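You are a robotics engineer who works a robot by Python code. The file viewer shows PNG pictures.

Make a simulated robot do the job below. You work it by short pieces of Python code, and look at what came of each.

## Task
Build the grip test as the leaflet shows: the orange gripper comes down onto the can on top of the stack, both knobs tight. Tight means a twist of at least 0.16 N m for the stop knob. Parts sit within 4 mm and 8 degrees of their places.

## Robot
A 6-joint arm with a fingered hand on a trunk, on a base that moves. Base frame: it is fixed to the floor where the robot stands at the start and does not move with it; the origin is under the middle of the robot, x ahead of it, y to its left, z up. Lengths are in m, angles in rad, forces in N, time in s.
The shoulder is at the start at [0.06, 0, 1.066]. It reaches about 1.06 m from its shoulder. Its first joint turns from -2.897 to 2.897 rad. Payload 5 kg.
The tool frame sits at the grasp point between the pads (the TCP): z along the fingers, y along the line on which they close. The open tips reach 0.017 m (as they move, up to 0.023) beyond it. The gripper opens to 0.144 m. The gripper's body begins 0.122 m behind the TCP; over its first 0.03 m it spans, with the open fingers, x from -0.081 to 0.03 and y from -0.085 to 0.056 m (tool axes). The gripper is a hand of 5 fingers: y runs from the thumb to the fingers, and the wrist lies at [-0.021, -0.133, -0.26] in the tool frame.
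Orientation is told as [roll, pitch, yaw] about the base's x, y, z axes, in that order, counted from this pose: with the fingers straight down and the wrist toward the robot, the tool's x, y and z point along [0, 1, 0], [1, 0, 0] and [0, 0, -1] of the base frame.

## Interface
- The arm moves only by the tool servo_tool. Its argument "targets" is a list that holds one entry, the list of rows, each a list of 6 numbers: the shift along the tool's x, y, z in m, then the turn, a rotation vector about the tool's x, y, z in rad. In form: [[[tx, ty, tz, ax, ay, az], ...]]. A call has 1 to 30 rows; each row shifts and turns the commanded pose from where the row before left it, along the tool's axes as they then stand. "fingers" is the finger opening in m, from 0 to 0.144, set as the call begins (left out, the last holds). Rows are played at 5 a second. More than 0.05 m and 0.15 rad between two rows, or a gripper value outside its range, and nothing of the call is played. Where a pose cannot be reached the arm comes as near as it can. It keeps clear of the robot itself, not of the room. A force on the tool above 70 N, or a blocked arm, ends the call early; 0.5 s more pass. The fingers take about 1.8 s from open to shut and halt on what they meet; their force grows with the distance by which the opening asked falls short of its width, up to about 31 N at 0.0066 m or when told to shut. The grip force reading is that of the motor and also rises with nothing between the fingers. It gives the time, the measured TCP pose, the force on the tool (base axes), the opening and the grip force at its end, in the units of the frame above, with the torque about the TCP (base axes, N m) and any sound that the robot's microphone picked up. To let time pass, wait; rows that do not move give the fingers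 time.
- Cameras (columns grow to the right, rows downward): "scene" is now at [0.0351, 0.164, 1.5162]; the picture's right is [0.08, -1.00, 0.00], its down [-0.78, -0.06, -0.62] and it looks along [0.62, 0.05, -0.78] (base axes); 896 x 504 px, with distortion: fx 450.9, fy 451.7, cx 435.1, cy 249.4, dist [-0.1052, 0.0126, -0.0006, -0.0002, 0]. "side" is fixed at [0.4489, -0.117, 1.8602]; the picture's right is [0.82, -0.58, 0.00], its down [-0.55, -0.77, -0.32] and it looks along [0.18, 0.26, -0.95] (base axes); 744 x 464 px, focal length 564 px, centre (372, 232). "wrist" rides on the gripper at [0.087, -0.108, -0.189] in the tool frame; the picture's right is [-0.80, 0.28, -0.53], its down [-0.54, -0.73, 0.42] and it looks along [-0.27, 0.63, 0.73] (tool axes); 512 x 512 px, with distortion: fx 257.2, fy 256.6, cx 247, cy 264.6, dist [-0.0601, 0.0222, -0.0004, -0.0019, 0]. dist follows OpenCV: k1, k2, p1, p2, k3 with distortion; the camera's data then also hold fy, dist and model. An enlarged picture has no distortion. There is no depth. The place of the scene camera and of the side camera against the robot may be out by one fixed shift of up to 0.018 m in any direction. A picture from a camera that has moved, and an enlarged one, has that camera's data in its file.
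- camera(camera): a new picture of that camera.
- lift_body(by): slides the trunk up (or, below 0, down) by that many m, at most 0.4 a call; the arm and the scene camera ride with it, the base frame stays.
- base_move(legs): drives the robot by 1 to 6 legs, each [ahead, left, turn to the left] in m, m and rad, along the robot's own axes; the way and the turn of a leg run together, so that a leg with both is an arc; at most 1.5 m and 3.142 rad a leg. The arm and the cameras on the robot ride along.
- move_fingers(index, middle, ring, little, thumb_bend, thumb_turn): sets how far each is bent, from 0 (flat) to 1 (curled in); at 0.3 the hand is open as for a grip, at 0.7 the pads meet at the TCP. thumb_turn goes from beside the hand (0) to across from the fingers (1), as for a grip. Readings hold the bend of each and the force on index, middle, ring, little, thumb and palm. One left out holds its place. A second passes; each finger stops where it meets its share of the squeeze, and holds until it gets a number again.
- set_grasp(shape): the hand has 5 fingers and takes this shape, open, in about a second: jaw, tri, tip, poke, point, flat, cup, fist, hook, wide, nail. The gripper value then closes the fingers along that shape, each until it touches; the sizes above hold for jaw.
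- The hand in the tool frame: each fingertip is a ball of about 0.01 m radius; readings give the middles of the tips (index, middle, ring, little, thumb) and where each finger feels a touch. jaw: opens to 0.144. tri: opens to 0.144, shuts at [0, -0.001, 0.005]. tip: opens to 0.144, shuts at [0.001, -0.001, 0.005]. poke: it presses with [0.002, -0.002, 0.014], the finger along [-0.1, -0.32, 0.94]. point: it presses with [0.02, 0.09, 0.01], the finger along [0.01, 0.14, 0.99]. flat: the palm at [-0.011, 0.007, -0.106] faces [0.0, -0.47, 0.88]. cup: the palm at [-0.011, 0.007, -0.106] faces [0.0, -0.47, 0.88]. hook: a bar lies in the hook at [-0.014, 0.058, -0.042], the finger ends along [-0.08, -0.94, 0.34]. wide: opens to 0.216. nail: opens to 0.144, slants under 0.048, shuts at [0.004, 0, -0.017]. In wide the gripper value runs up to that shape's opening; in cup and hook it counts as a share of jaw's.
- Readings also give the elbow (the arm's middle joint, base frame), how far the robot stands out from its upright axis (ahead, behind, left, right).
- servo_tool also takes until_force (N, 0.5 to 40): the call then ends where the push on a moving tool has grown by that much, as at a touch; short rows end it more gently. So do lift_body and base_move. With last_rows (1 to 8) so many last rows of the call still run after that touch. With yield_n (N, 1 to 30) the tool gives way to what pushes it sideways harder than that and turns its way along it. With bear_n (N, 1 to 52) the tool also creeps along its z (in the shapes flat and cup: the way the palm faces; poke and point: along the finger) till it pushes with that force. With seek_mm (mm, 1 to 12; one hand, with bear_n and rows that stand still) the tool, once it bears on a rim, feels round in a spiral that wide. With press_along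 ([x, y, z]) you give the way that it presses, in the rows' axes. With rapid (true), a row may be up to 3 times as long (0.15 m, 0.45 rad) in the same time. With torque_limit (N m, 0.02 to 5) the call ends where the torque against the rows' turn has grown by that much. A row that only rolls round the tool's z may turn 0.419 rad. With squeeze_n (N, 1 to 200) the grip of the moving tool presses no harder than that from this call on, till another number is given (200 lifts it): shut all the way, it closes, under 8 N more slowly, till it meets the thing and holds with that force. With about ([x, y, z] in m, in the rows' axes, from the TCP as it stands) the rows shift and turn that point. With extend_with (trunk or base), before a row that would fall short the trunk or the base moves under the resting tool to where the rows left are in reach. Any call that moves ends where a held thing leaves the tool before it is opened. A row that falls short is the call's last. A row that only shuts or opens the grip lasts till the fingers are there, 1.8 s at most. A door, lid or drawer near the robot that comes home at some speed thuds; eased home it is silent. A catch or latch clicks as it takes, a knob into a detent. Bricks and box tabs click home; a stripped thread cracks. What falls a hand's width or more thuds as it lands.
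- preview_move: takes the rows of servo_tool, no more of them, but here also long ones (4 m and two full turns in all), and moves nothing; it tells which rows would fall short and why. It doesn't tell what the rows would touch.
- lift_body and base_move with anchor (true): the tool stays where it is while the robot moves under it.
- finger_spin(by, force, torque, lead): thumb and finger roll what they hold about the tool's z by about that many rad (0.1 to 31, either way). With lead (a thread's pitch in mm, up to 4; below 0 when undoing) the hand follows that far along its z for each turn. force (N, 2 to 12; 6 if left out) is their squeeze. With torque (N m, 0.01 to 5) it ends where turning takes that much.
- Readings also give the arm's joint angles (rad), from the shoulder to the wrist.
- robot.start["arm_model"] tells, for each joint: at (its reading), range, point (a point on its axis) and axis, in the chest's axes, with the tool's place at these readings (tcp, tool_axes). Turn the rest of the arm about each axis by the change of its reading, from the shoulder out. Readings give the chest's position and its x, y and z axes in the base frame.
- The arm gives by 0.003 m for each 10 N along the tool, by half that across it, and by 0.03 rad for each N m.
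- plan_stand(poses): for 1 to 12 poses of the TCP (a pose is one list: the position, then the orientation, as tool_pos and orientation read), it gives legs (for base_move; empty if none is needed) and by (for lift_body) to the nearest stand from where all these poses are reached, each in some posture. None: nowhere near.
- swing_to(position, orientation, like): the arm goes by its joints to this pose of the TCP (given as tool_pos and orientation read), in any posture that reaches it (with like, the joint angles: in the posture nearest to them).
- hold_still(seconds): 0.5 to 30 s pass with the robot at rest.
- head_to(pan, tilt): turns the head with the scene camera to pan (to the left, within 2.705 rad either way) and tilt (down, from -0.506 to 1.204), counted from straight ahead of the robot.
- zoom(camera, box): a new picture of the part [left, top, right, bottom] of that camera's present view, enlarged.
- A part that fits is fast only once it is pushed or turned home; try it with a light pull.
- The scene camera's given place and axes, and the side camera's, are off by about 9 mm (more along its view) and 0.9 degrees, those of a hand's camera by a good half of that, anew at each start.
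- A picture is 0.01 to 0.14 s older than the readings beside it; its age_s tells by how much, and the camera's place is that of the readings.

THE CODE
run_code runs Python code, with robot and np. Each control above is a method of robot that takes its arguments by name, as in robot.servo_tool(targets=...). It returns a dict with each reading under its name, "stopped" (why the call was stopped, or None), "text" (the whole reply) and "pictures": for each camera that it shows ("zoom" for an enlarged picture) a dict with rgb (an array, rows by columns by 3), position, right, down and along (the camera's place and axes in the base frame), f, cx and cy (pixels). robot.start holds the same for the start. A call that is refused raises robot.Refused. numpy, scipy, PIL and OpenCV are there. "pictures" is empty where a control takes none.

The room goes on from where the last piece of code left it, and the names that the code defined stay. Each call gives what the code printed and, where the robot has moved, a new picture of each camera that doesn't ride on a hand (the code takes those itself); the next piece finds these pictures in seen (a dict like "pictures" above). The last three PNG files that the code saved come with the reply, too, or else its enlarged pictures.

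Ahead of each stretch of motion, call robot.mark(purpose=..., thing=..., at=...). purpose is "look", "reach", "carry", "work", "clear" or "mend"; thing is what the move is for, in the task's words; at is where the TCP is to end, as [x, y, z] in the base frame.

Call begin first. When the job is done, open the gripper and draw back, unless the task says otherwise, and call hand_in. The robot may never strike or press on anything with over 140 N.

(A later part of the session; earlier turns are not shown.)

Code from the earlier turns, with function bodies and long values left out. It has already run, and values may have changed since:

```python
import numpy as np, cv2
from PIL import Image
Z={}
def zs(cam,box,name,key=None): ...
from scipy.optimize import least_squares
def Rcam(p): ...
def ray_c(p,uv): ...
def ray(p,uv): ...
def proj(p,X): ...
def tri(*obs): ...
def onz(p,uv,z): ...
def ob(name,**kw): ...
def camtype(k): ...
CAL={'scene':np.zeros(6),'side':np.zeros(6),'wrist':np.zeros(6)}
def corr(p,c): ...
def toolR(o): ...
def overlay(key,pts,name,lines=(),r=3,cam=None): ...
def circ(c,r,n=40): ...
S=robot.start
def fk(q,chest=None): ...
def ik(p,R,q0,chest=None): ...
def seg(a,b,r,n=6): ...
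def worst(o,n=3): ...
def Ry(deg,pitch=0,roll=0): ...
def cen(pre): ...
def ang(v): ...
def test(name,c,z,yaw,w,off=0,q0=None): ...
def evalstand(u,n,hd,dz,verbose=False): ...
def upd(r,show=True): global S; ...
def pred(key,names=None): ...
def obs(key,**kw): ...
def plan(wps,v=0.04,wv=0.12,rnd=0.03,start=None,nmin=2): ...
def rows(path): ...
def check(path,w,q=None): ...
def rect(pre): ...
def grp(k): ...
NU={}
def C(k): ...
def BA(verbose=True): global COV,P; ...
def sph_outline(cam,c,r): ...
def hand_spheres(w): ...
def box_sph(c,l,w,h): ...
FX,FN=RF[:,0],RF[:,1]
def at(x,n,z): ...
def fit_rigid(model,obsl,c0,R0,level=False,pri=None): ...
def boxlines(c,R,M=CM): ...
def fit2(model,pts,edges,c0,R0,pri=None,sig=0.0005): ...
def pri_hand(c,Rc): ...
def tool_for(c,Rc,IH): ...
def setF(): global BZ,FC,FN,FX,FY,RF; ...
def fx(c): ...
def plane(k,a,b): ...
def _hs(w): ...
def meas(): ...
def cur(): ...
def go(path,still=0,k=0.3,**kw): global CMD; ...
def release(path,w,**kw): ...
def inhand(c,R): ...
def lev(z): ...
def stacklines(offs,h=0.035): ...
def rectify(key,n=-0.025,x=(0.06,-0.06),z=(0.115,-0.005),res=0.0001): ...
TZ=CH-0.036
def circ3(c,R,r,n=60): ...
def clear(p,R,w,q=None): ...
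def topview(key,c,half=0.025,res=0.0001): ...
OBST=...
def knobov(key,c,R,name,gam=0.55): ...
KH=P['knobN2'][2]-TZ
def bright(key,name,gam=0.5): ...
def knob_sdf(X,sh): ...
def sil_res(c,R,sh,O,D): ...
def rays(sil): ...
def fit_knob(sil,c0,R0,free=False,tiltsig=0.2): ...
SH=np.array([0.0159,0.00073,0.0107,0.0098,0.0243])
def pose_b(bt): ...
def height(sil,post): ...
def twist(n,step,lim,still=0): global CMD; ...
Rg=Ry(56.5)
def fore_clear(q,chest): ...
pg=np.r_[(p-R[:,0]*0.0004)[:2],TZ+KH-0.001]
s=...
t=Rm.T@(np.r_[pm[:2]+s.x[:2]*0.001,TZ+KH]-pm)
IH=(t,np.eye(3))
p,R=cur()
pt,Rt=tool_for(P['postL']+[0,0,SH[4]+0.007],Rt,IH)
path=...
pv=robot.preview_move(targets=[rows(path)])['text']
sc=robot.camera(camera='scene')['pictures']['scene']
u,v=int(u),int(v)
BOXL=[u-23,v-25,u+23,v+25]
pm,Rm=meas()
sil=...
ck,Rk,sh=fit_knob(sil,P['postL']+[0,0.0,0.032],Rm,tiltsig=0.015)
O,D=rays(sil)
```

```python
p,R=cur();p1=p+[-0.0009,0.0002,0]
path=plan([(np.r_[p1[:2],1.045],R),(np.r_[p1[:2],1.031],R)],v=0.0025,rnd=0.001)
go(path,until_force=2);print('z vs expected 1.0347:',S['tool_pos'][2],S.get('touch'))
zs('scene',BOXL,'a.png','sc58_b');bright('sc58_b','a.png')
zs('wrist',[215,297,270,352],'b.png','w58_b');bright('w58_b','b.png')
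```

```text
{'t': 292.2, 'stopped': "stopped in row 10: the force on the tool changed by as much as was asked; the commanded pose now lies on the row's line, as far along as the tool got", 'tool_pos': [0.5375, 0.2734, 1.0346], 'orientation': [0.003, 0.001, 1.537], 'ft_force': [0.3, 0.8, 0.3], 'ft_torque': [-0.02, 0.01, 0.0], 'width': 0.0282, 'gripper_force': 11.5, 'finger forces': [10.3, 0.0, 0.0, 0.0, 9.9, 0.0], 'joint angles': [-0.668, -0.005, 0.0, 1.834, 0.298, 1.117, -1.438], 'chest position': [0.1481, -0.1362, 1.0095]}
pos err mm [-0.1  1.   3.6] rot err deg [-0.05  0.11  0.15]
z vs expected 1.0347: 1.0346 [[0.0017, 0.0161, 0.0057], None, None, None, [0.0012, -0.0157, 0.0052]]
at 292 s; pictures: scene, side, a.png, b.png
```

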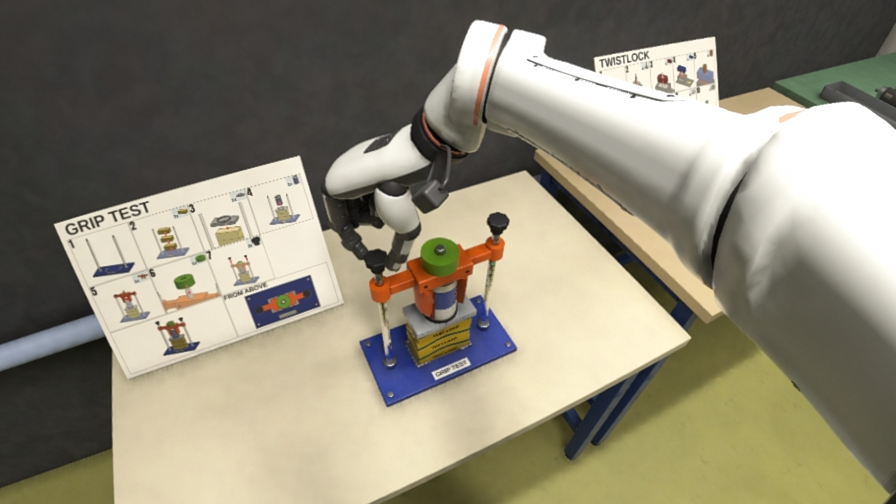

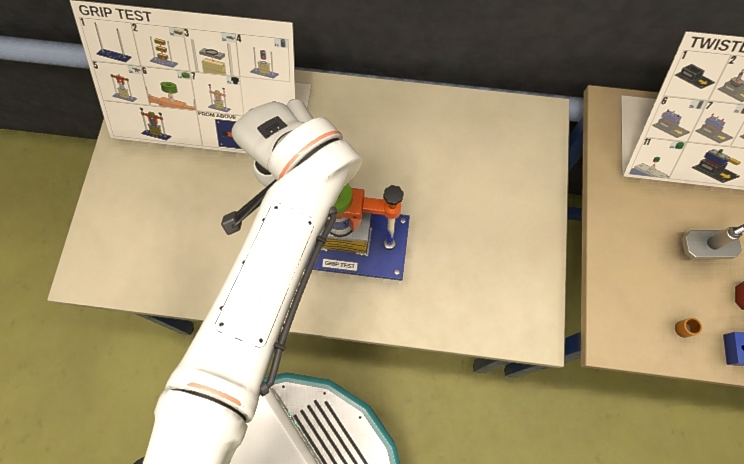

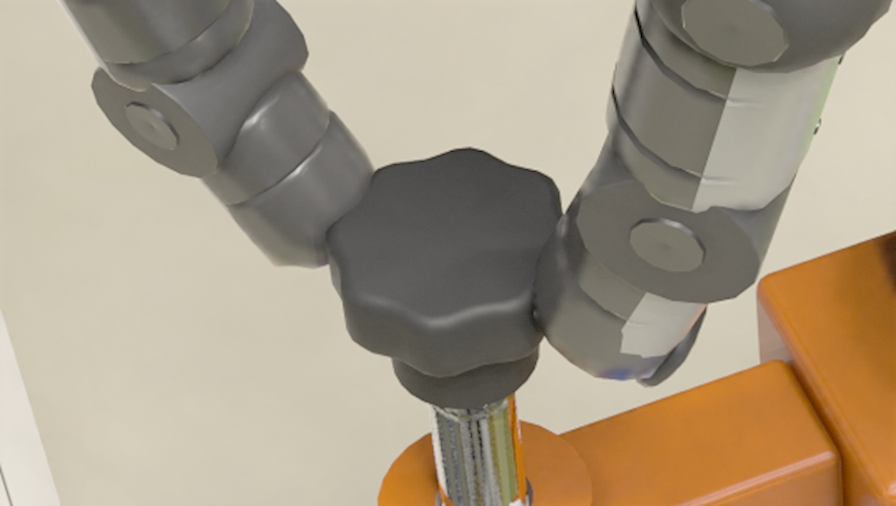

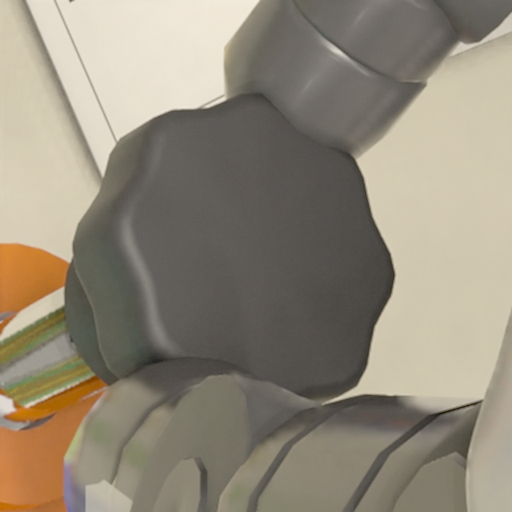

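```python
p,R=cur();pn=p+R[:,0]*0.0012-[0,0,0.0017];print(pn,P['postL'])
robot.mark(purpose='work',thing='second knob',at=(pn-[0,0,0.005]).tolist())
go([(p,R),(p,R),(pn,R)],fingers=0.037)
r=upd(robot.finger_spin(by=24,lead=1.25,torque=0.06));print(r['text'])
zs('scene',BOXL,'a.png','sc59_b');bright('sc59_b','a.png')
zs('wrist',[215,297,270,352],'b.png','w59_b');bright('w59_b','b.png')
```

```text
[0.5363 0.2734 1.0329] [0.5361 0.273  1.017 ]
{'t': 293.7, 'stopped': None, 'tool_pos': [0.5371, 0.2735, 1.0326], 'orientation': [0.002, 0.0, 1.54], 'ft_force': [0.4, -0.2, 0.7], 'ft_torque': [-0.03, 0.01, 0.0], 'width': 0.0389, 'gripper_force': 0.1, 'finger forces': [0.1, 0.0, 0.0, 0.1, 0.1, 0.1], 'joint angles': [-0.67, -0.003, 0.0, 1.84, 0.3, 1.112, -1.436], 'chest position': [0.1481, -0.1362, 1.0095]}
pos err mm [ 0.8  0.1 -0.3] rot err deg [ 0.06 -0.06  0.17]
{'t': 341.6, 'stopped': 'the twist at the wrist rose to the torque asked for', 'tool_pos': [0.537, 0.2735, 1.0288], 'orientation': [0.0, 0.0, 1.54], 'ft_force': [-0.2, 0.6, 0.0], 'ft_torque': [0.0, 0.02, -0.02], 'width': 0.0392, 'gripper_force': 0.1, 'finger forces': [0.0, 0.1, 0.0, 0.0, 0.1, 0.1], 'joint angles': [-0.67, -0.005, 0.0, 1.848, 0.307, 1.103, -1.44], 'chest position': [0.1481, -0.1362, 1.0095]}
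t: 341.6
tool_pos: [0.537, 0.2735, 1.0288]
orientation: [0.0, 0.0, 1.54]
ft_force: [-0.2, 0.6, 0.0]
mean force: [-0.09, 0.22, 0.11]
ft_torque: [0.0, 0.02, -0.02]
width: 0.0392
gripper_force: 0.1
shape: tip
bend: [0.6, 0.96, 0.97, 0.98, 0.59, 1.0]
finger forces: [0.0, 0.1, 0.0, 0.0, 0.1, 0.1]
fingertips: [[0.0013, 0.028, 0.0045], [-0.0116, -0.004, -0.0722], [-0.0355, -0.0091, -0.0832], [-0.0516, -0.0097, -0.0926], [0.0001, -0.0297, 0.004]]
joint angles: [-0.67, -0.005, 0.0, 1.848, 0.307, 1.103, -1.44]
elbow: [0.2338, -0.1141, 1.3632]
trunk travel left (down, up): [-0.418, 0.172]
robot x, y, heading: [0.1473, -0.1391, -0.001]
stands out: [0.48, 0.319, 0.476, 0.319]
chest position: [0.1481, -0.1362, 1.0095]
chest axes: [[1.0, 0.0001, -0.0004], [-0.0001, 1.0, -0.0012], [0.0004, 0.0012, 1.0]]
head pan, tilt: [0.382, 0.798]
fingers rolled: 16.424
strokes: 23
stopped: the twist at the wrist rose to the torque asked for
at 342 s; pictures: scene, side, a.png, b.png
```

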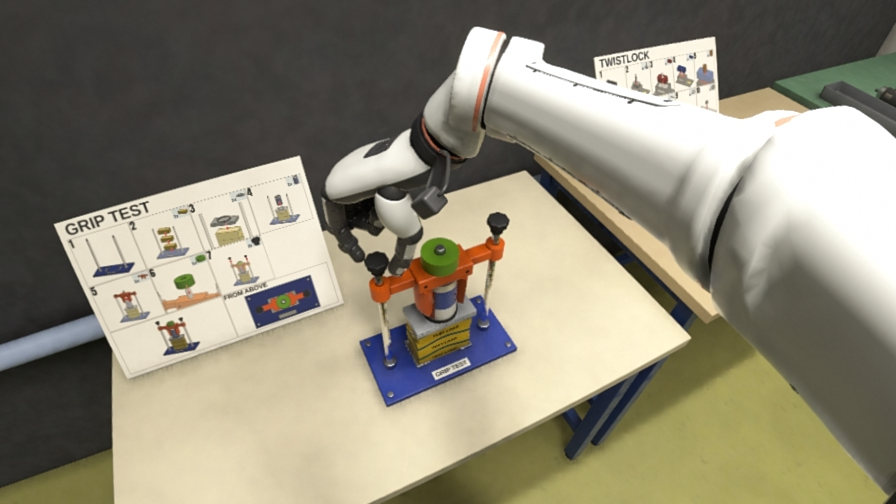

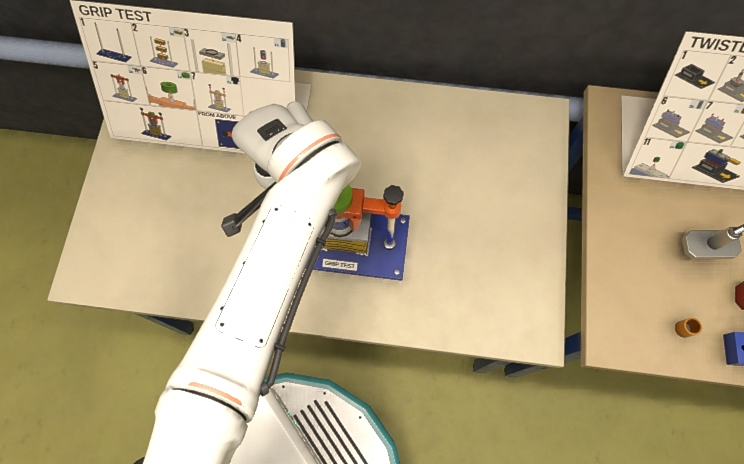

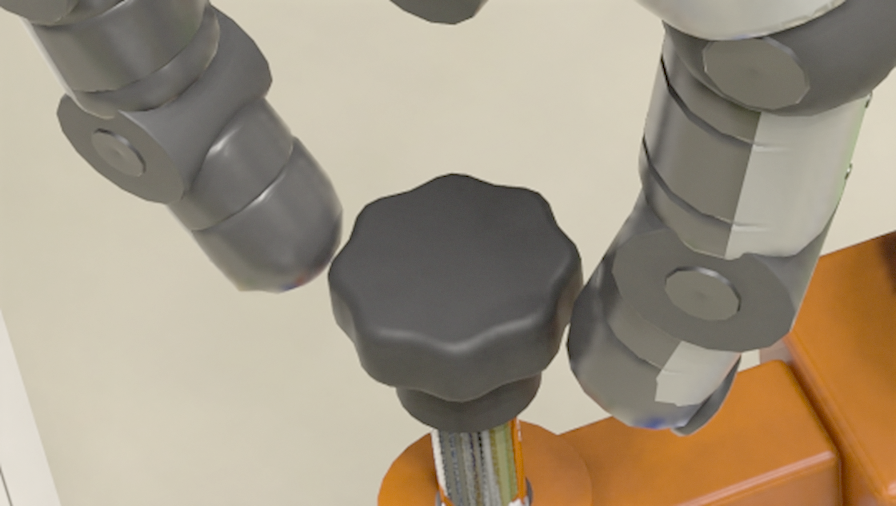

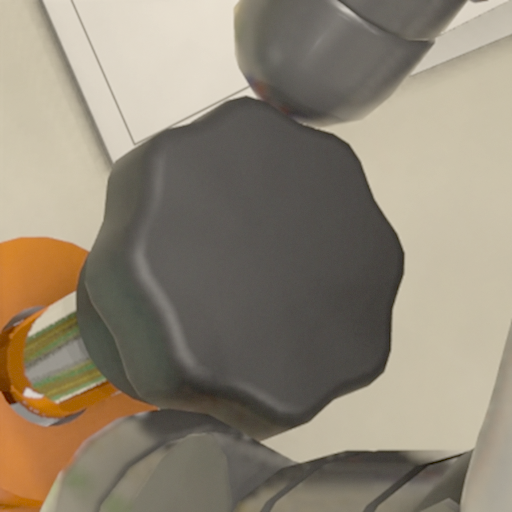

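```python
print({k:S[k] for k in S if k not in ('pictures','text')})
print(P['postL'], P['postR'], BOXL)
zs('scene',BOXL,'sc60_b.png','sc60_b')
zs('wrist',[215,297,270,352],'w60_b.png','w60_b')
```

```text
{'stopped': 'the twist at the wrist rose to the torque asked for', 't': 341.6, 'tool_pos': [0.537, 0.2735, 1.0288], 'orientation': [0.0, 0.0, 1.54], 'ft_force': [-0.2, 0.6, 0.0], 'mean force': [-0.09, 0.22, 0.11], 'ft_torque': [0.0, 0.02, -0.02], 'width': 0.0392, 'gripper_force': 0.1, 'shape': 'tip', 'bend': [0.6, 0.96, 0.97, 0.98, 0.59, 1.0], 'finger forces': [0.0, 0.1, 0.0, 0.0, 0.1, 0.1], 'fingertips': [[0.0013, 0.028, 0.0045], [-0.0116, -0.004, -0.0722], [-0.0355, -0.0091, -0.0832], [-0.0516, -0.0097, -0.0926], [0.0001, -0.0297, 0.004]], 'joint angles': [-0.67, -0.005, 0.0, 1.848, 0.307, 1.103, -1.44], 'elbow': [0.2338, -0.1141, 1.3632], 'trunk travel left (down, up)': [-0.418, 0.172], 'robot x, y, heading': [0.1473, -0.1391, -0.001], 'stands out': [0.48, 0.319, 0.476, 0.319], 'chest position': [0.1481, -0.1362, 1.0095], 'chest axes': [[1.0, 0.0001, -0.0004], [-0.0001, 1.0, -0.0012], [0.0004, 0.0012, 1.0]], 'head pan, tilt': [0.382, 0.798], 'fingers rolled': 16.424, 'strokes': 23}
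[0.5361 0.273  1.017 ] [0.6752 0.1445 1.017 ] [353, 234, 399, 284]
at 342 s; pictures: sc60_b.png, w60_b.png
```

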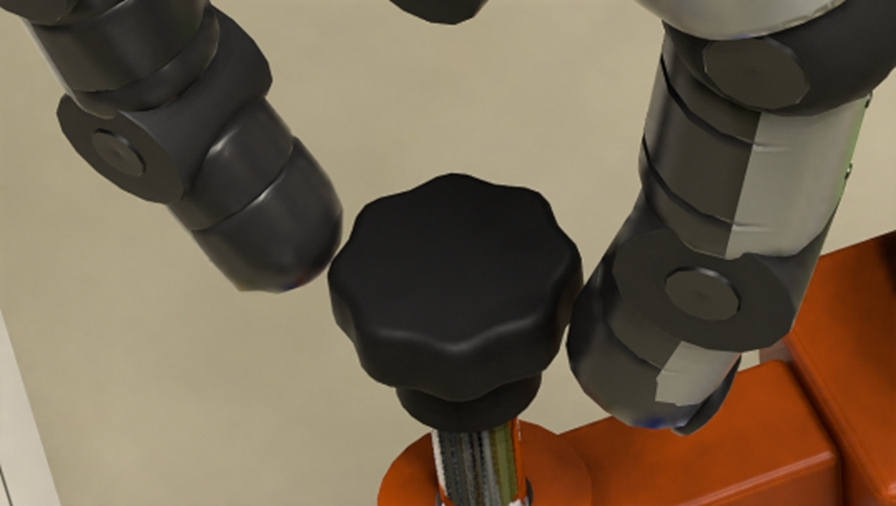

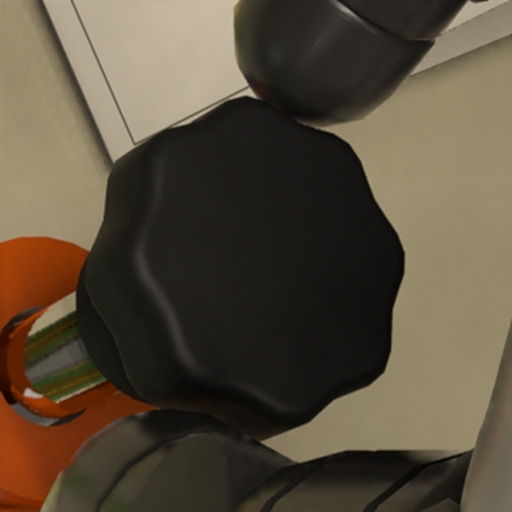

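```python
sil=[(455,174),(542,193),(574,241),(582,275),(329,280),(358,212),(358,360),(398,398),(412,420),(540,385),(520,419),(566,325)]
try:
    height({'sc60_b':sil},P['postL'])
except Exception as e:
    print(e)
print(SH)
```

```text
cost 3.6 top above stud 12.04 angle 28.7 gap to shoulder 0.44
[0.0159 0.0007 0.0107 0.0098 0.0243]
at 342 s; pictures: none, as the robot has not moved
```

```python
CMD=meas()
robot.mark(purpose='work',thing='left stop knob',at=[float(x) for x in CMD[0]])
r=upd(robot.servo_tool(targets=[[[0]*6]*3],fingers=0.0,squeeze_n=200))
print(r['text'])
zs('scene',BOXL,'sc61_b.png','sc61_b')
zs('wrist',[215,297,270,352],'w61_b.png','w61_b')
```

```text
{'t': 343.5, 'stopped': None, 'tool_pos': [0.5371, 0.2734, 1.0287], 'orientation': [0.0, 0.0, 1.54], 'ft_force': [0.9, -0.1, 0.5], 'ft_torque': [0.05, -0.03, -0.03], 'width': 0.0263, 'gripper_force': 30.6, 'finger forces': [26.9, 0.1, 0.0, 0.0, 27.4, 0.0], 'joint angles': [-0.67, -0.005, 0.0, 1.848, 0.307, 1.103, -1.44], 'chest position': [0.1481, -0.1362, 1.0095]}
t: 343.5
tool_pos: [0.5371, 0.2734, 1.0287]
orientation: [0.0, 0.0, 1.54]
ft_force: [0.9, -0.1, 0.5]
mean force: [0.36, 0.03, -0.04]
ft_torque: [0.05, -0.03, -0.03]
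width: 0.0263
gripper_force: 30.6
shape: tip
bend: [0.63, 1.0, 1.0, 1.0, 0.62, 1.0]
finger forces: [26.9, 0.1, 0.0, 0.0, 27.4, 0.0]
fingertips: [[0.0005, 0.0224, 0.0049], [-0.0122, -0.0043, -0.0812], [-0.0352, -0.009, -0.0903], [-0.0518, -0.0088, -0.099], [-0.0001, -0.0231, 0.0029]]
touch: [[0.0008, 0.015, 0.0057], -, -, -, [0.0006, -0.0152, 0.0046]]
joint angles: [-0.67, -0.005, 0.0, 1.848, 0.307, 1.103, -1.44]
elbow: [0.2338, -0.1141, 1.3632]
joints allow a turn about the tool's z of: [3.142, -1.222]
trunk travel left (down, up): [-0.418, 0.172]
robot x, y, heading: [0.1473, -0.1391, -0.001]
stands out: [0.48, 0.319, 0.472, 0.319]
chest position: [0.1481, -0.1362, 1.0095]
chest axes: [[1.0, 0.0001, -0.0005], [-0.0001, 1.0, -0.0012], [0.0005, 0.0012, 1.0]]
head pan, tilt: [0.382, 0.798]
at 344 s; pictures: scene, side, sc61_b.png, w61_b.png
```

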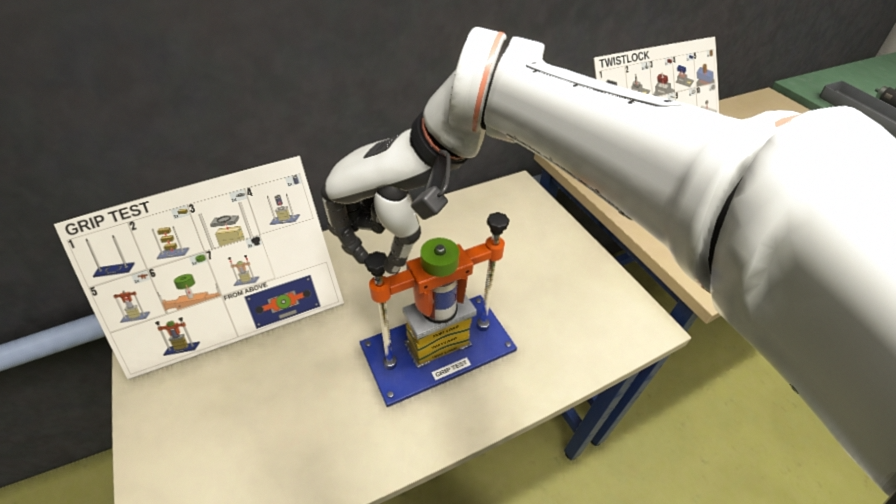

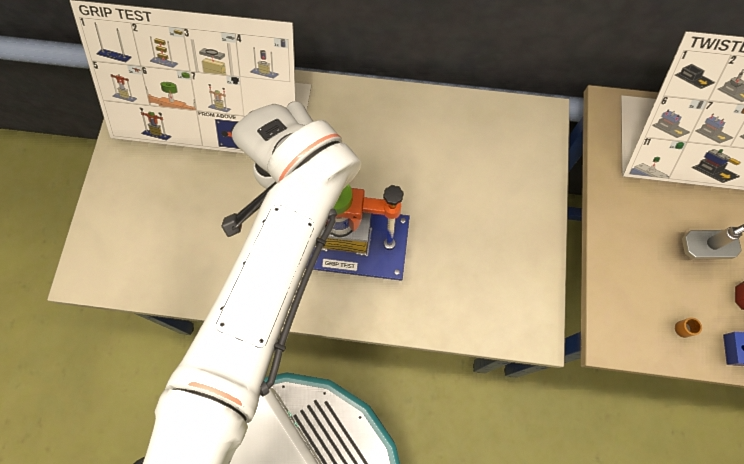

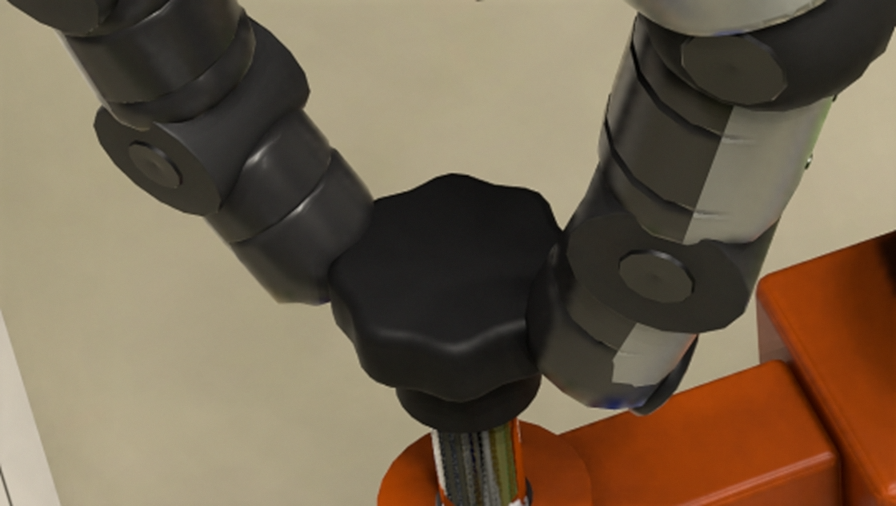

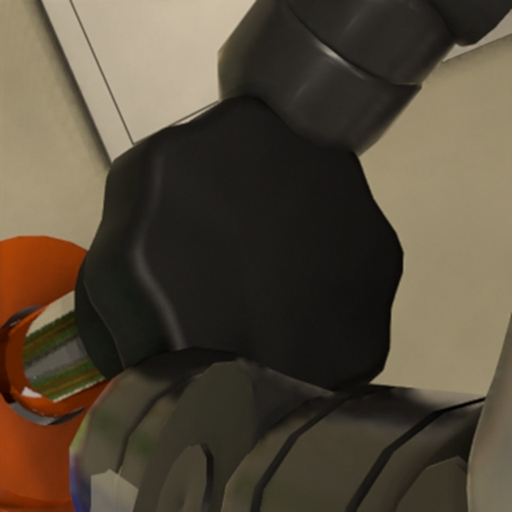

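```python
r=twist(20,0.018,0.25)
print(r['text'])
zs('scene',BOXL,'sc62_b.png','sc62_b')
```

```text
{'t': 347.0, 'stopped': 'stopped in row 11: the torque grew by the amount asked; the commanded pose is now the measured one', 'tool_pos': [0.5358, 0.2726, 1.0295], 'orientation': [0.004, 0.0, 1.382], 'ft_force': [0.5, -1.1, 0.3], 'ft_torque': [0.04, -0.01, 0.2], 'width': 0.0257, 'gripper_force': 31.0, 'finger forces': [28.3, 0.0, 0.0, 0.1, 29.4, 0.0], 'joint angles': [-0.7, -0.052, 0.0, 1.901, 0.278, 0.983, -1.213], 'chest position': [0.1481, -0.1363, 1.0095]}
pos err mm [-1.2 -0.9  0.7] rot err deg [ 0.07  0.22 11.57]
turned [-0.   0.2  9.1] [0.0027, 0.0218, 0.0053] [-0.0023, -0.023, 0.003] [[0.0001, 0.015, 0.0058], None, None, None, [-0.0015, -0.0151, 0.0045]]
t: 347.0
tool_pos: [0.5358, 0.2726, 1.0295]
orientation: [0.004, 0.0, 1.382]
ft_force: [0.5, -1.1, 0.3]
ft_torque: [0.04, -0.01, 0.2]
width: 0.0257
gripper_force: 31.0
shape: tip
bend: [0.63, 1.0, 1.0, 1.0, 0.62, 1.0]
finger forces: [28.3, 0.0, 0.0, 0.1, 29.4, 0.0]
fingertips: [[0.0027, 0.0218, 0.0053], [-0.0119, -0.0033, -0.0836], [-0.0353, -0.0061, -0.0933], [-0.0523, -0.0076, -0.0996], [-0.0023, -0.023, 0.003]]
touch: [[0.0001, 0.015, 0.0058], -, -, -, [-0.0015, -0.0151, 0.0045]]
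joint angles: [-0.7, -0.052, 0.0, 1.901, 0.278, 0.983, -1.213]
elbow: [0.2209, -0.127, 1.3639]
joints allow a turn about the tool's z of: [2.967, -1.396]
trunk travel left (down, up): [-0.418, 0.172]
robot x, y, heading: [0.1474, -0.1391, -0.001]
stands out: [0.483, 0.319, 0.474, 0.319]
chest position: [0.1481, -0.1363, 1.0095]
chest axes: [[1.0, 0.0, -0.0004], [0.0, 1.0, -0.0012], [0.0004, 0.0012, 1.0]]
head pan, tilt: [0.382, 0.798]
stopped in row 11: the torque grew by the amount asked; the commanded pose is now the measured one
at 347 s; pictures: scene, side, sc62_b.png
```

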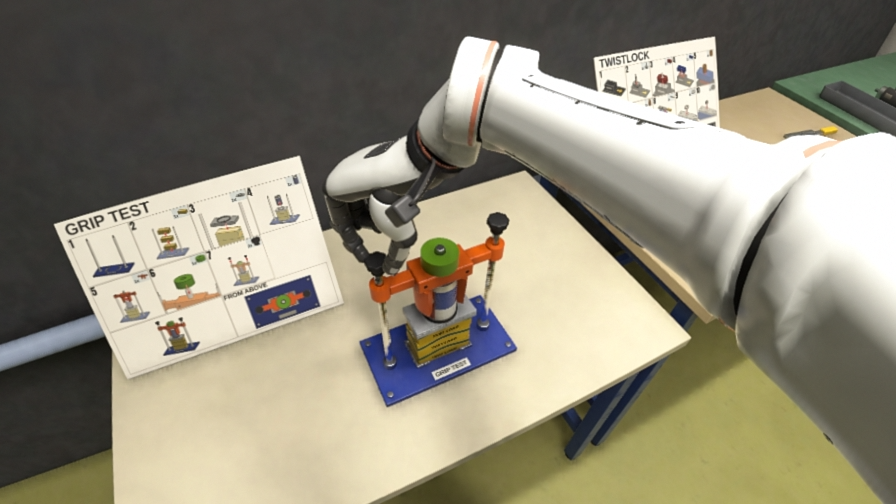

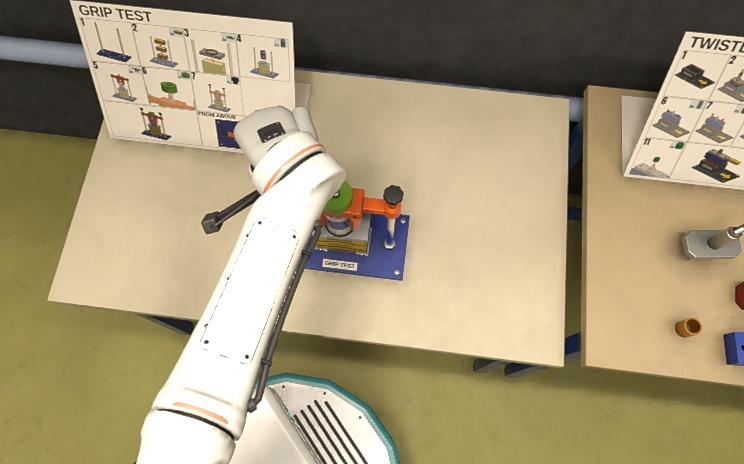

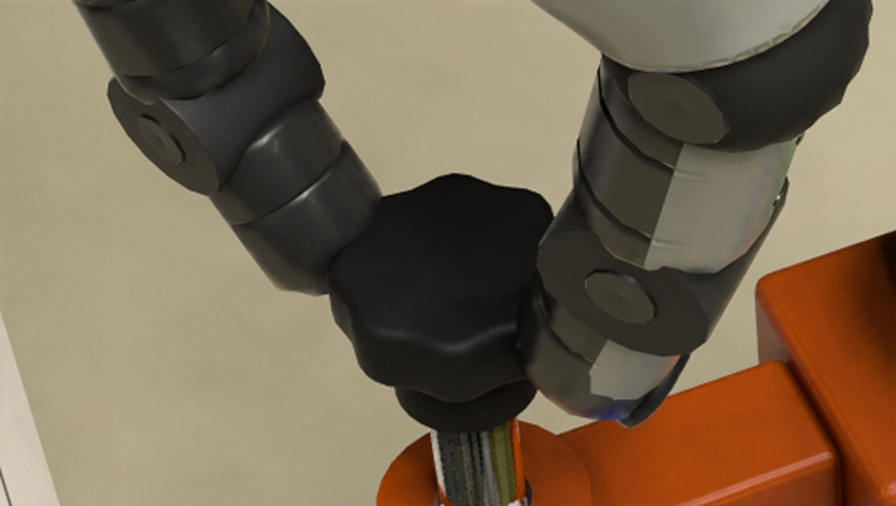

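```python
r=twist(4,0.017,0.14,still=2)
print(r['text'])
zs('scene',BOXL,'sc63_b.png','sc63_b')
```

```text
{'t': 348.7, 'stopped': None, 'tool_pos': [0.5359, 0.2729, 1.0296], 'orientation': [-0.001, 0.004, 1.319], 'ft_force': [0.4, -2.6, -0.4], 'ft_torque': [-0.02, 0.05, 0.28], 'width': 0.0253, 'gripper_force': 30.5, 'finger forces': [27.7, 0.1, 0.1, 0.0, 30.3, 0.0], 'joint angles': [-0.717, -0.07, 0.0, 1.916, 0.246, 0.935, -1.108], 'chest position': [0.148, -0.1365, 1.0095]}
pos err mm [0.1 0.3 0.1] rot err deg [-0.28 -0.22  0.29]
turned [ 0.2 -0.3  3.6] [-0.0006, 0.0217, 0.0046] [-0.0003, -0.0223, 0.0032] [[0.0006, 0.0146, 0.0065], None, None, None, [-0.0017, -0.016, 0.0039]]
t: 348.7
tool_pos: [0.5359, 0.2729, 1.0296]
orientation: [-0.001, 0.004, 1.319]
ft_force: [0.4, -2.6, -0.4]
mean force: [0.53, -2.45, 0.07]
ft_torque: [-0.02, 0.05, 0.28]
width: 0.0253
gripper_force: 30.5
shape: tip
bend: [0.63, 1.0, 1.0, 1.0, 0.62, 1.0]
finger forces: [27.7, 0.1, 0.1, 0.0, 30.3, 0.0]
fingertips: [[-0.0006, 0.0217, 0.0046], [-0.0119, -0.0033, -0.0836], [-0.0353, -0.0061, -0.0933], [-0.0523, -0.0076, -0.0996], [-0.0003, -0.0223, 0.0032]]
touch: [[0.0006, 0.0146, 0.0065], -, -, -, [-0.0017, -0.016, 0.0039]]
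joint angles: [-0.717, -0.07, 0.0, 1.916, 0.246, 0.935, -1.108]
elbow: [0.2206, -0.1303, 1.3628]
joints allow a turn about the tool's z of: [2.967, -1.571]
trunk travel left (down, up): [-0.418, 0.172]
robot x, y, heading: [0.1473, -0.1391, -0.001]
stands out: [0.483, 0.319, 0.474, 0.319]
chest position: [0.148, -0.1365, 1.0095]
chest axes: [[1.0, 0.0, -0.0004], [0.0, 1.0, -0.001], [0.0004, 0.001, 1.0]]
head pan, tilt: [0.382, 0.798]
at 349 s; pictures: scene, side, sc63_b.png
```

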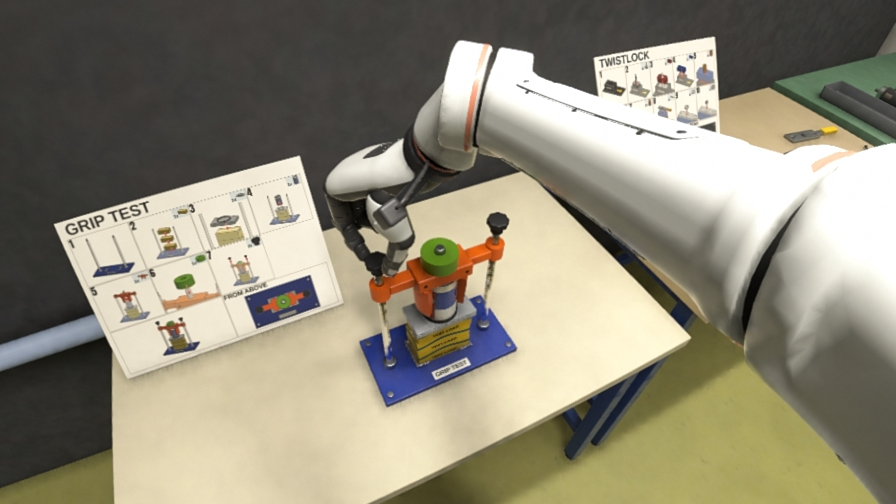

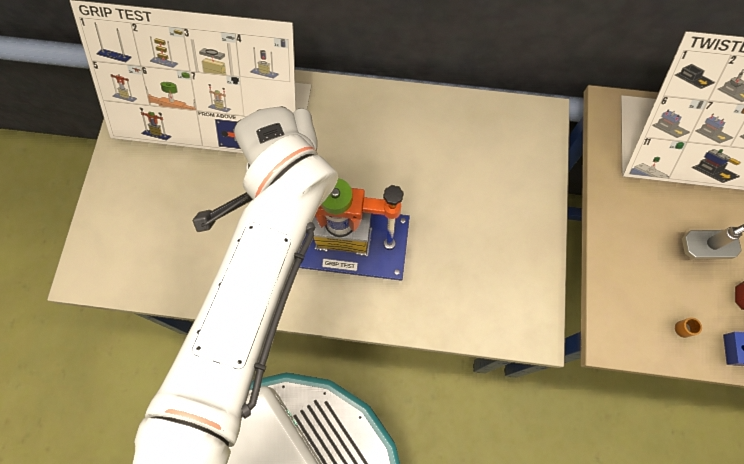

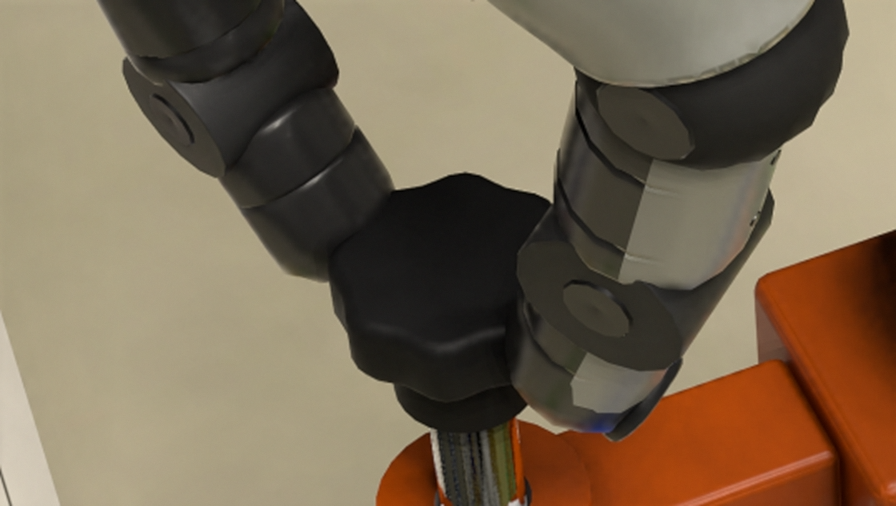

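```python
print(list(Z.keys())[-30:])
print(S.get('heard'))
def strip(keys,name):
    ims=[Image.fromarray(np.clip((Z[k]['rgb']/255.)**0.55*255,0,255).astype(np.uint8)).resize((560,316)) for k in keys]
    W=Image.new('RGB',(560*2,316*((len(ims)+1)//2)))
    for i,im in enumerate(ims): W.paste(im,(560*(i%2),316*(i//2)))
    W.save(name)
strip(['sc60_b','sc61_b','sc62_b','sc63_b'],'cmpL.png')
ks=[k for k in Z if k.startswith('sc5')]
print(ks)
strip(ks[:8],'cmpR.png')
```

```text
['sc49_b', 'w49_b', 'sc50_b', 'w50_b', 'sc51_b', 'w51_b', 'sc51_a', 'sd51', 'w52_b', 'sc52_b', 'w53_b', 'sc53_b', 'sc54_b', 'w55_a', 'w55', 'w56_b', 'sc57_b', 'w57_b', 'w57_a', 'sc57_a', 'sc58_b', 'w58_b', 'sc59_b', 'w59_b', 'sc60_b', 'w60_b', 'sc61_b', 'w61_b', 'sc62_b', 'sc63_b']
None
['sc5_h', 'sc50_b', 'sc51_b', 'sc51_a', 'sc52_b', 'sc53_b', 'sc54_b', 'sc57_b', 'sc57_a', 'sc58_b', 'sc59_b']
at 349 s; pictures: cmpL.png, cmpR.png
```

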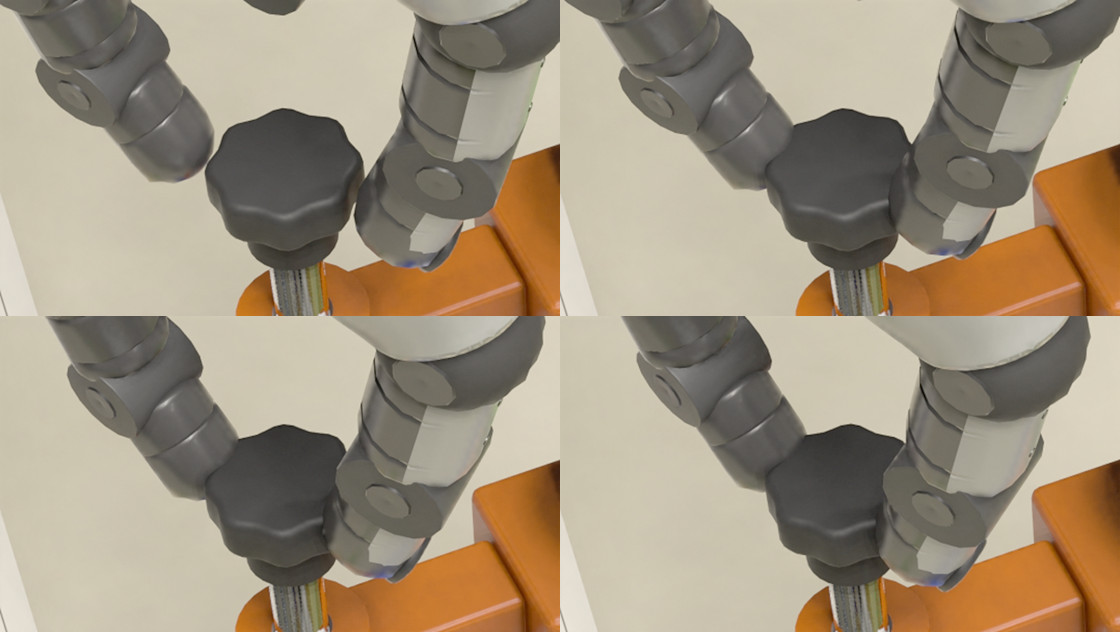

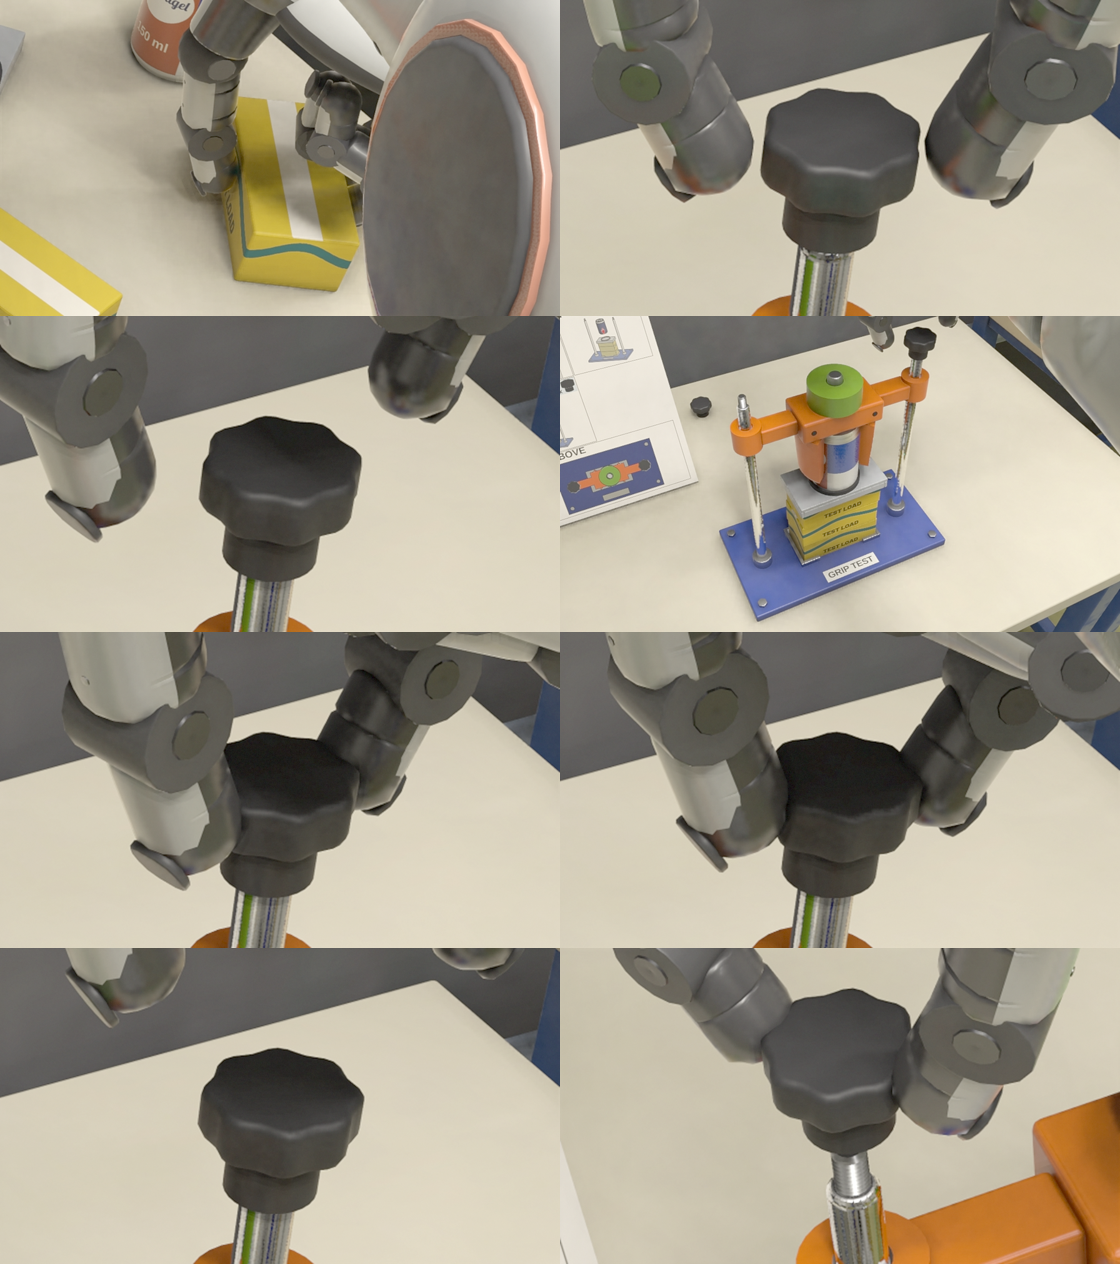

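```python
HELD=[]
p,R=cur()
END=np.array([0.43,0.17,1.17])
path_out=plan([(p+[0,0,0.07],R),(END,Ry(60))],v=0.03,wv=0.1,rnd=0.04)
print(len(path_out))
for q,Rq in path_out: print(q.round(3))
try: print(check(path_out,0.08))
except Exception as e: print(e)
print(robot.preview_move(targets=[rows(path_out)])['text'])
```

```text
12
[0.536 0.273 1.03 ]
[0.536 0.273 1.037]
[0.536 0.273 1.055]
[0.534 0.271 1.081]
[0.527 0.264 1.101]
[0.512 0.249 1.115]
[0.495 0.233 1.127]
[0.477 0.216 1.139]
[0.46  0.199 1.15 ]
[0.444 0.184 1.161]
[0.434 0.174 1.167]
[0.43 0.17 1.17]
rows 11 clear [('thumb-can', 24), ('thumb-postL', 34), ('fing-postL', 34), ('fing-arm', 37)] ikerr 0.0 minbend 0.93 maxdq 0.08 qend [-0.8  -0.54  0.    1.97 -0.19  1.28 -0.63]
[-0.8034 -0.5429  0.      1.9705 -0.1925  1.2821 -0.6302]
every row is in reach
fingertips at the last pose, as now bent (base frame): [[0.441, 0.19, 1.164], [0.439, 0.162, 1.252], [0.457, 0.148, 1.262], [0.472, 0.137, 1.269], [0.419, 0.151, 1.165]]
at 349 s; pictures: scene, side
```

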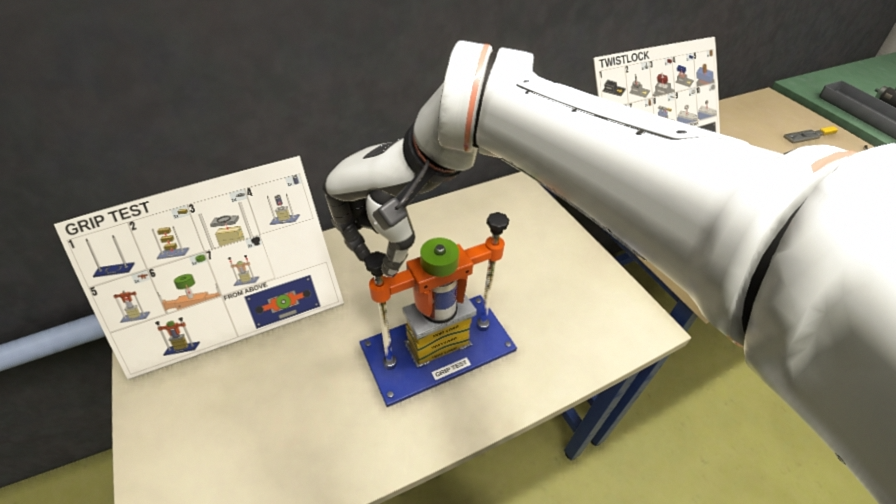

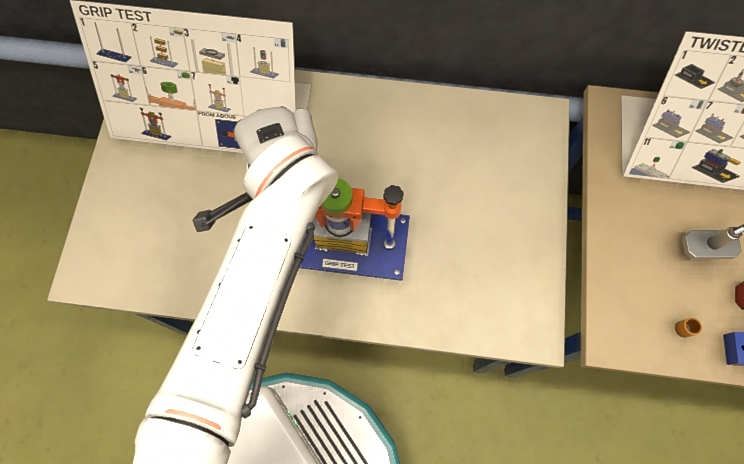

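```python
print(OBST.keys() if hasattr(OBST,'keys') else OBST)
p,R=cur()
for END in (np.array([0.44,0.30,1.16]),np.array([0.42,0.28,1.16])):
    path_out=plan([(p+[0,0,0.07],R),(END,R)],v=0.03,wv=0.1,rnd=0.04)
    check(path_out,0.08);check(path_out[5:],0.14)
    print(robot.preview_move(targets=[rows(path_out)])['text'])
sc=seen['scene']
for q in (END,END+[0,0,0.1],END+[0,0,0.25],P['postL'],P['postR']):
    d=np.array(q)-np.array(sc['position']);z=d@np.array(sc['along'])
    print(np.round([sc['cx']+sc['f']*(d@np.array(sc['right']))/z,sc['cy']+sc['f']*(d@np.array(sc['down']))/z]))
```

```text
dict_keys(['can', 'pin', 'arm', 'stack', 'knobR'])
rows 9 clear [('thumb-can', 24), ('thumb-postL', 34), ('fing-postL', 34), ('fing-arm', 37)] ikerr 0.0 minbend 0.93 maxdq 0.07 qend [-0.94 -0.21  0.    1.73 -0.07  1.2  -0.77]
rows 4 clear [('fing-postL', 110), ('thumb-postL', 114), ('thumb-can', 119), ('fing-arm', 132)] ikerr 0.0 minbend 1.14 maxdq 0.07 qend [-0.94 -0.21  0.    1.73 -0.07  1.2  -0.77]
every row is in reach
fingertips at the last pose, as now bent (base frame): [[0.447, 0.322, 1.155], [0.452, 0.294, 1.243], [0.474, 0.285, 1.252], [0.491, 0.28, 1.259], [0.436, 0.278, 1.156]]
rows 10 clear [('thumb-can', 24), ('thumb-postL', 34), ('fing-postL', 34), ('fing-arm', 37)] ikerr 0.0 minbend 0.93 maxdq 0.06 qend [-0.95 -0.28  0.    1.8  -0.08  1.2  -0.76]
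rows 5 clear [('fing-postL', 101), ('thumb-postL', 112), ('thumb-can', 114), ('fing-arm', 124)] ikerr 0.0 minbend 1.13 maxdq 0.06 qend [-0.95 -0.28  0.    1.8  -0.08  1.2  -0.76]
every row is in reach
fingertips at the last pose, as now bent (base frame): [[0.427, 0.302, 1.155], [0.432, 0.275, 1.243], [0.454, 0.266, 1.252], [0.471, 0.26, 1.259], [0.416, 0.258, 1.156]]
[312. 247.]
[288. 160.]
[226. -64.]
[384. 266.]
[505. 225.]
at 349 s; pictures: scene, side
```

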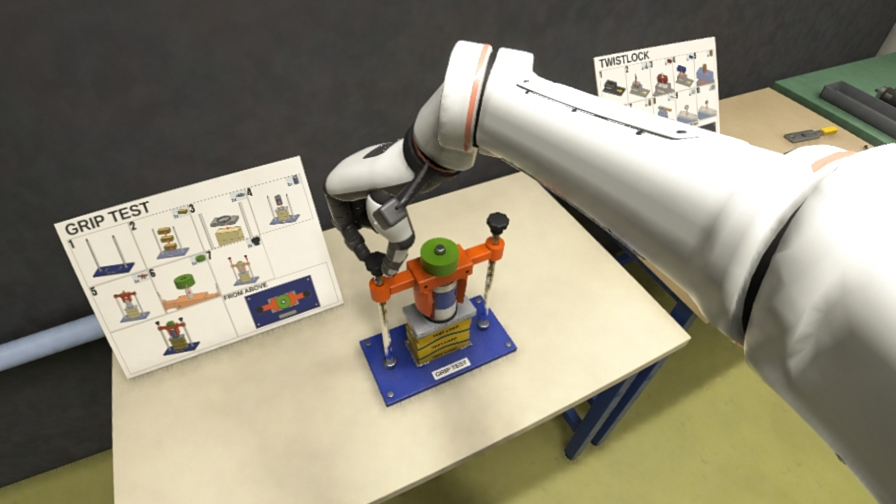

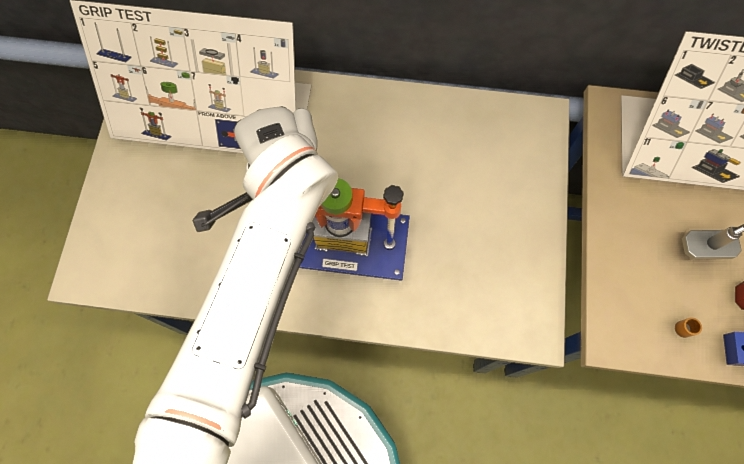

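```python
robot.mark(purpose='clear',thing='left stop knob',at=[float(x) for x in END])
r=release(path_out,0.11,squeeze_n=12)
print(r['text'])
zs('scene',BOXL,'sc64_b.png','sc64_b')
zs('scene',[330,195,560,415],'sc64_a.png','sc64_a')
zs('side',[240,160,440,300],'sd64.png','sd64')
```

```text
{'t': 353.4, 'stopped': None, 'tool_pos': [0.4202, 0.2812, 1.1591], 'orientation': [0.005, -0.006, 1.308], 'ft_force': [0.7, -0.5, -0.4], 'ft_torque': [0.0, 0.0, 0.01], 'width': 0.1096, 'gripper_force': 0.1, 'finger forces': [0.1, 0.0, 0.0, 0.1, 0.0, 0.0], 'joint angles': [-0.951, -0.286, 0.0, 1.808, -0.07, 1.192, -0.749], 'chest position': [0.1476, -0.1364, 1.0095]}
pos err mm [ 0.2  1.2 -0.9] rot err deg [ 0.45  0.03 -0.43]
t: 353.4
tool_pos: [0.4202, 0.2812, 1.1591]
orientation: [0.005, -0.006, 1.308]
ft_force: [0.7, -0.5, -0.4]
ft_torque: [0.0, 0.0, 0.01]
width: 0.1096
gripper_force: 0.1
shape: tip
bend: [0.39, 0.93, 0.95, 0.96, 0.4, 0.99]
finger forces: [0.1, 0.0, 0.0, 0.1, 0.0, 0.0]
fingertips: [[-0.0001, 0.065, 0.0062], [-0.012, -0.0057, -0.0671], [-0.0345, -0.0094, -0.0794], [-0.052, -0.0122, -0.0877], [-0.0004, -0.0662, 0.0042]]
joint angles: [-0.951, -0.286, 0.0, 1.808, -0.07, 1.192, -0.749]
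elbow: [0.1724, -0.1897, 1.3558]
joints allow a turn about the tool's z of: [2.269, -1.571]
trunk travel left (down, up): [-0.418, 0.172]
robot x, y, heading: [0.1473, -0.1391, -0.001]
stands out: [0.369, 0.319, 0.502, 0.319]
chest position: [0.1476, -0.1364, 1.0095]
chest axes: [[1.0, 0.0001, 0.0], [-0.0001, 1.0, -0.0011], [0.0, 0.0011, 1.0]]
head pan, tilt: [0.382, 0.798]
at 353 s; pictures: scene, side, sc64_b.png, sc64_a.png, sd64.png
```

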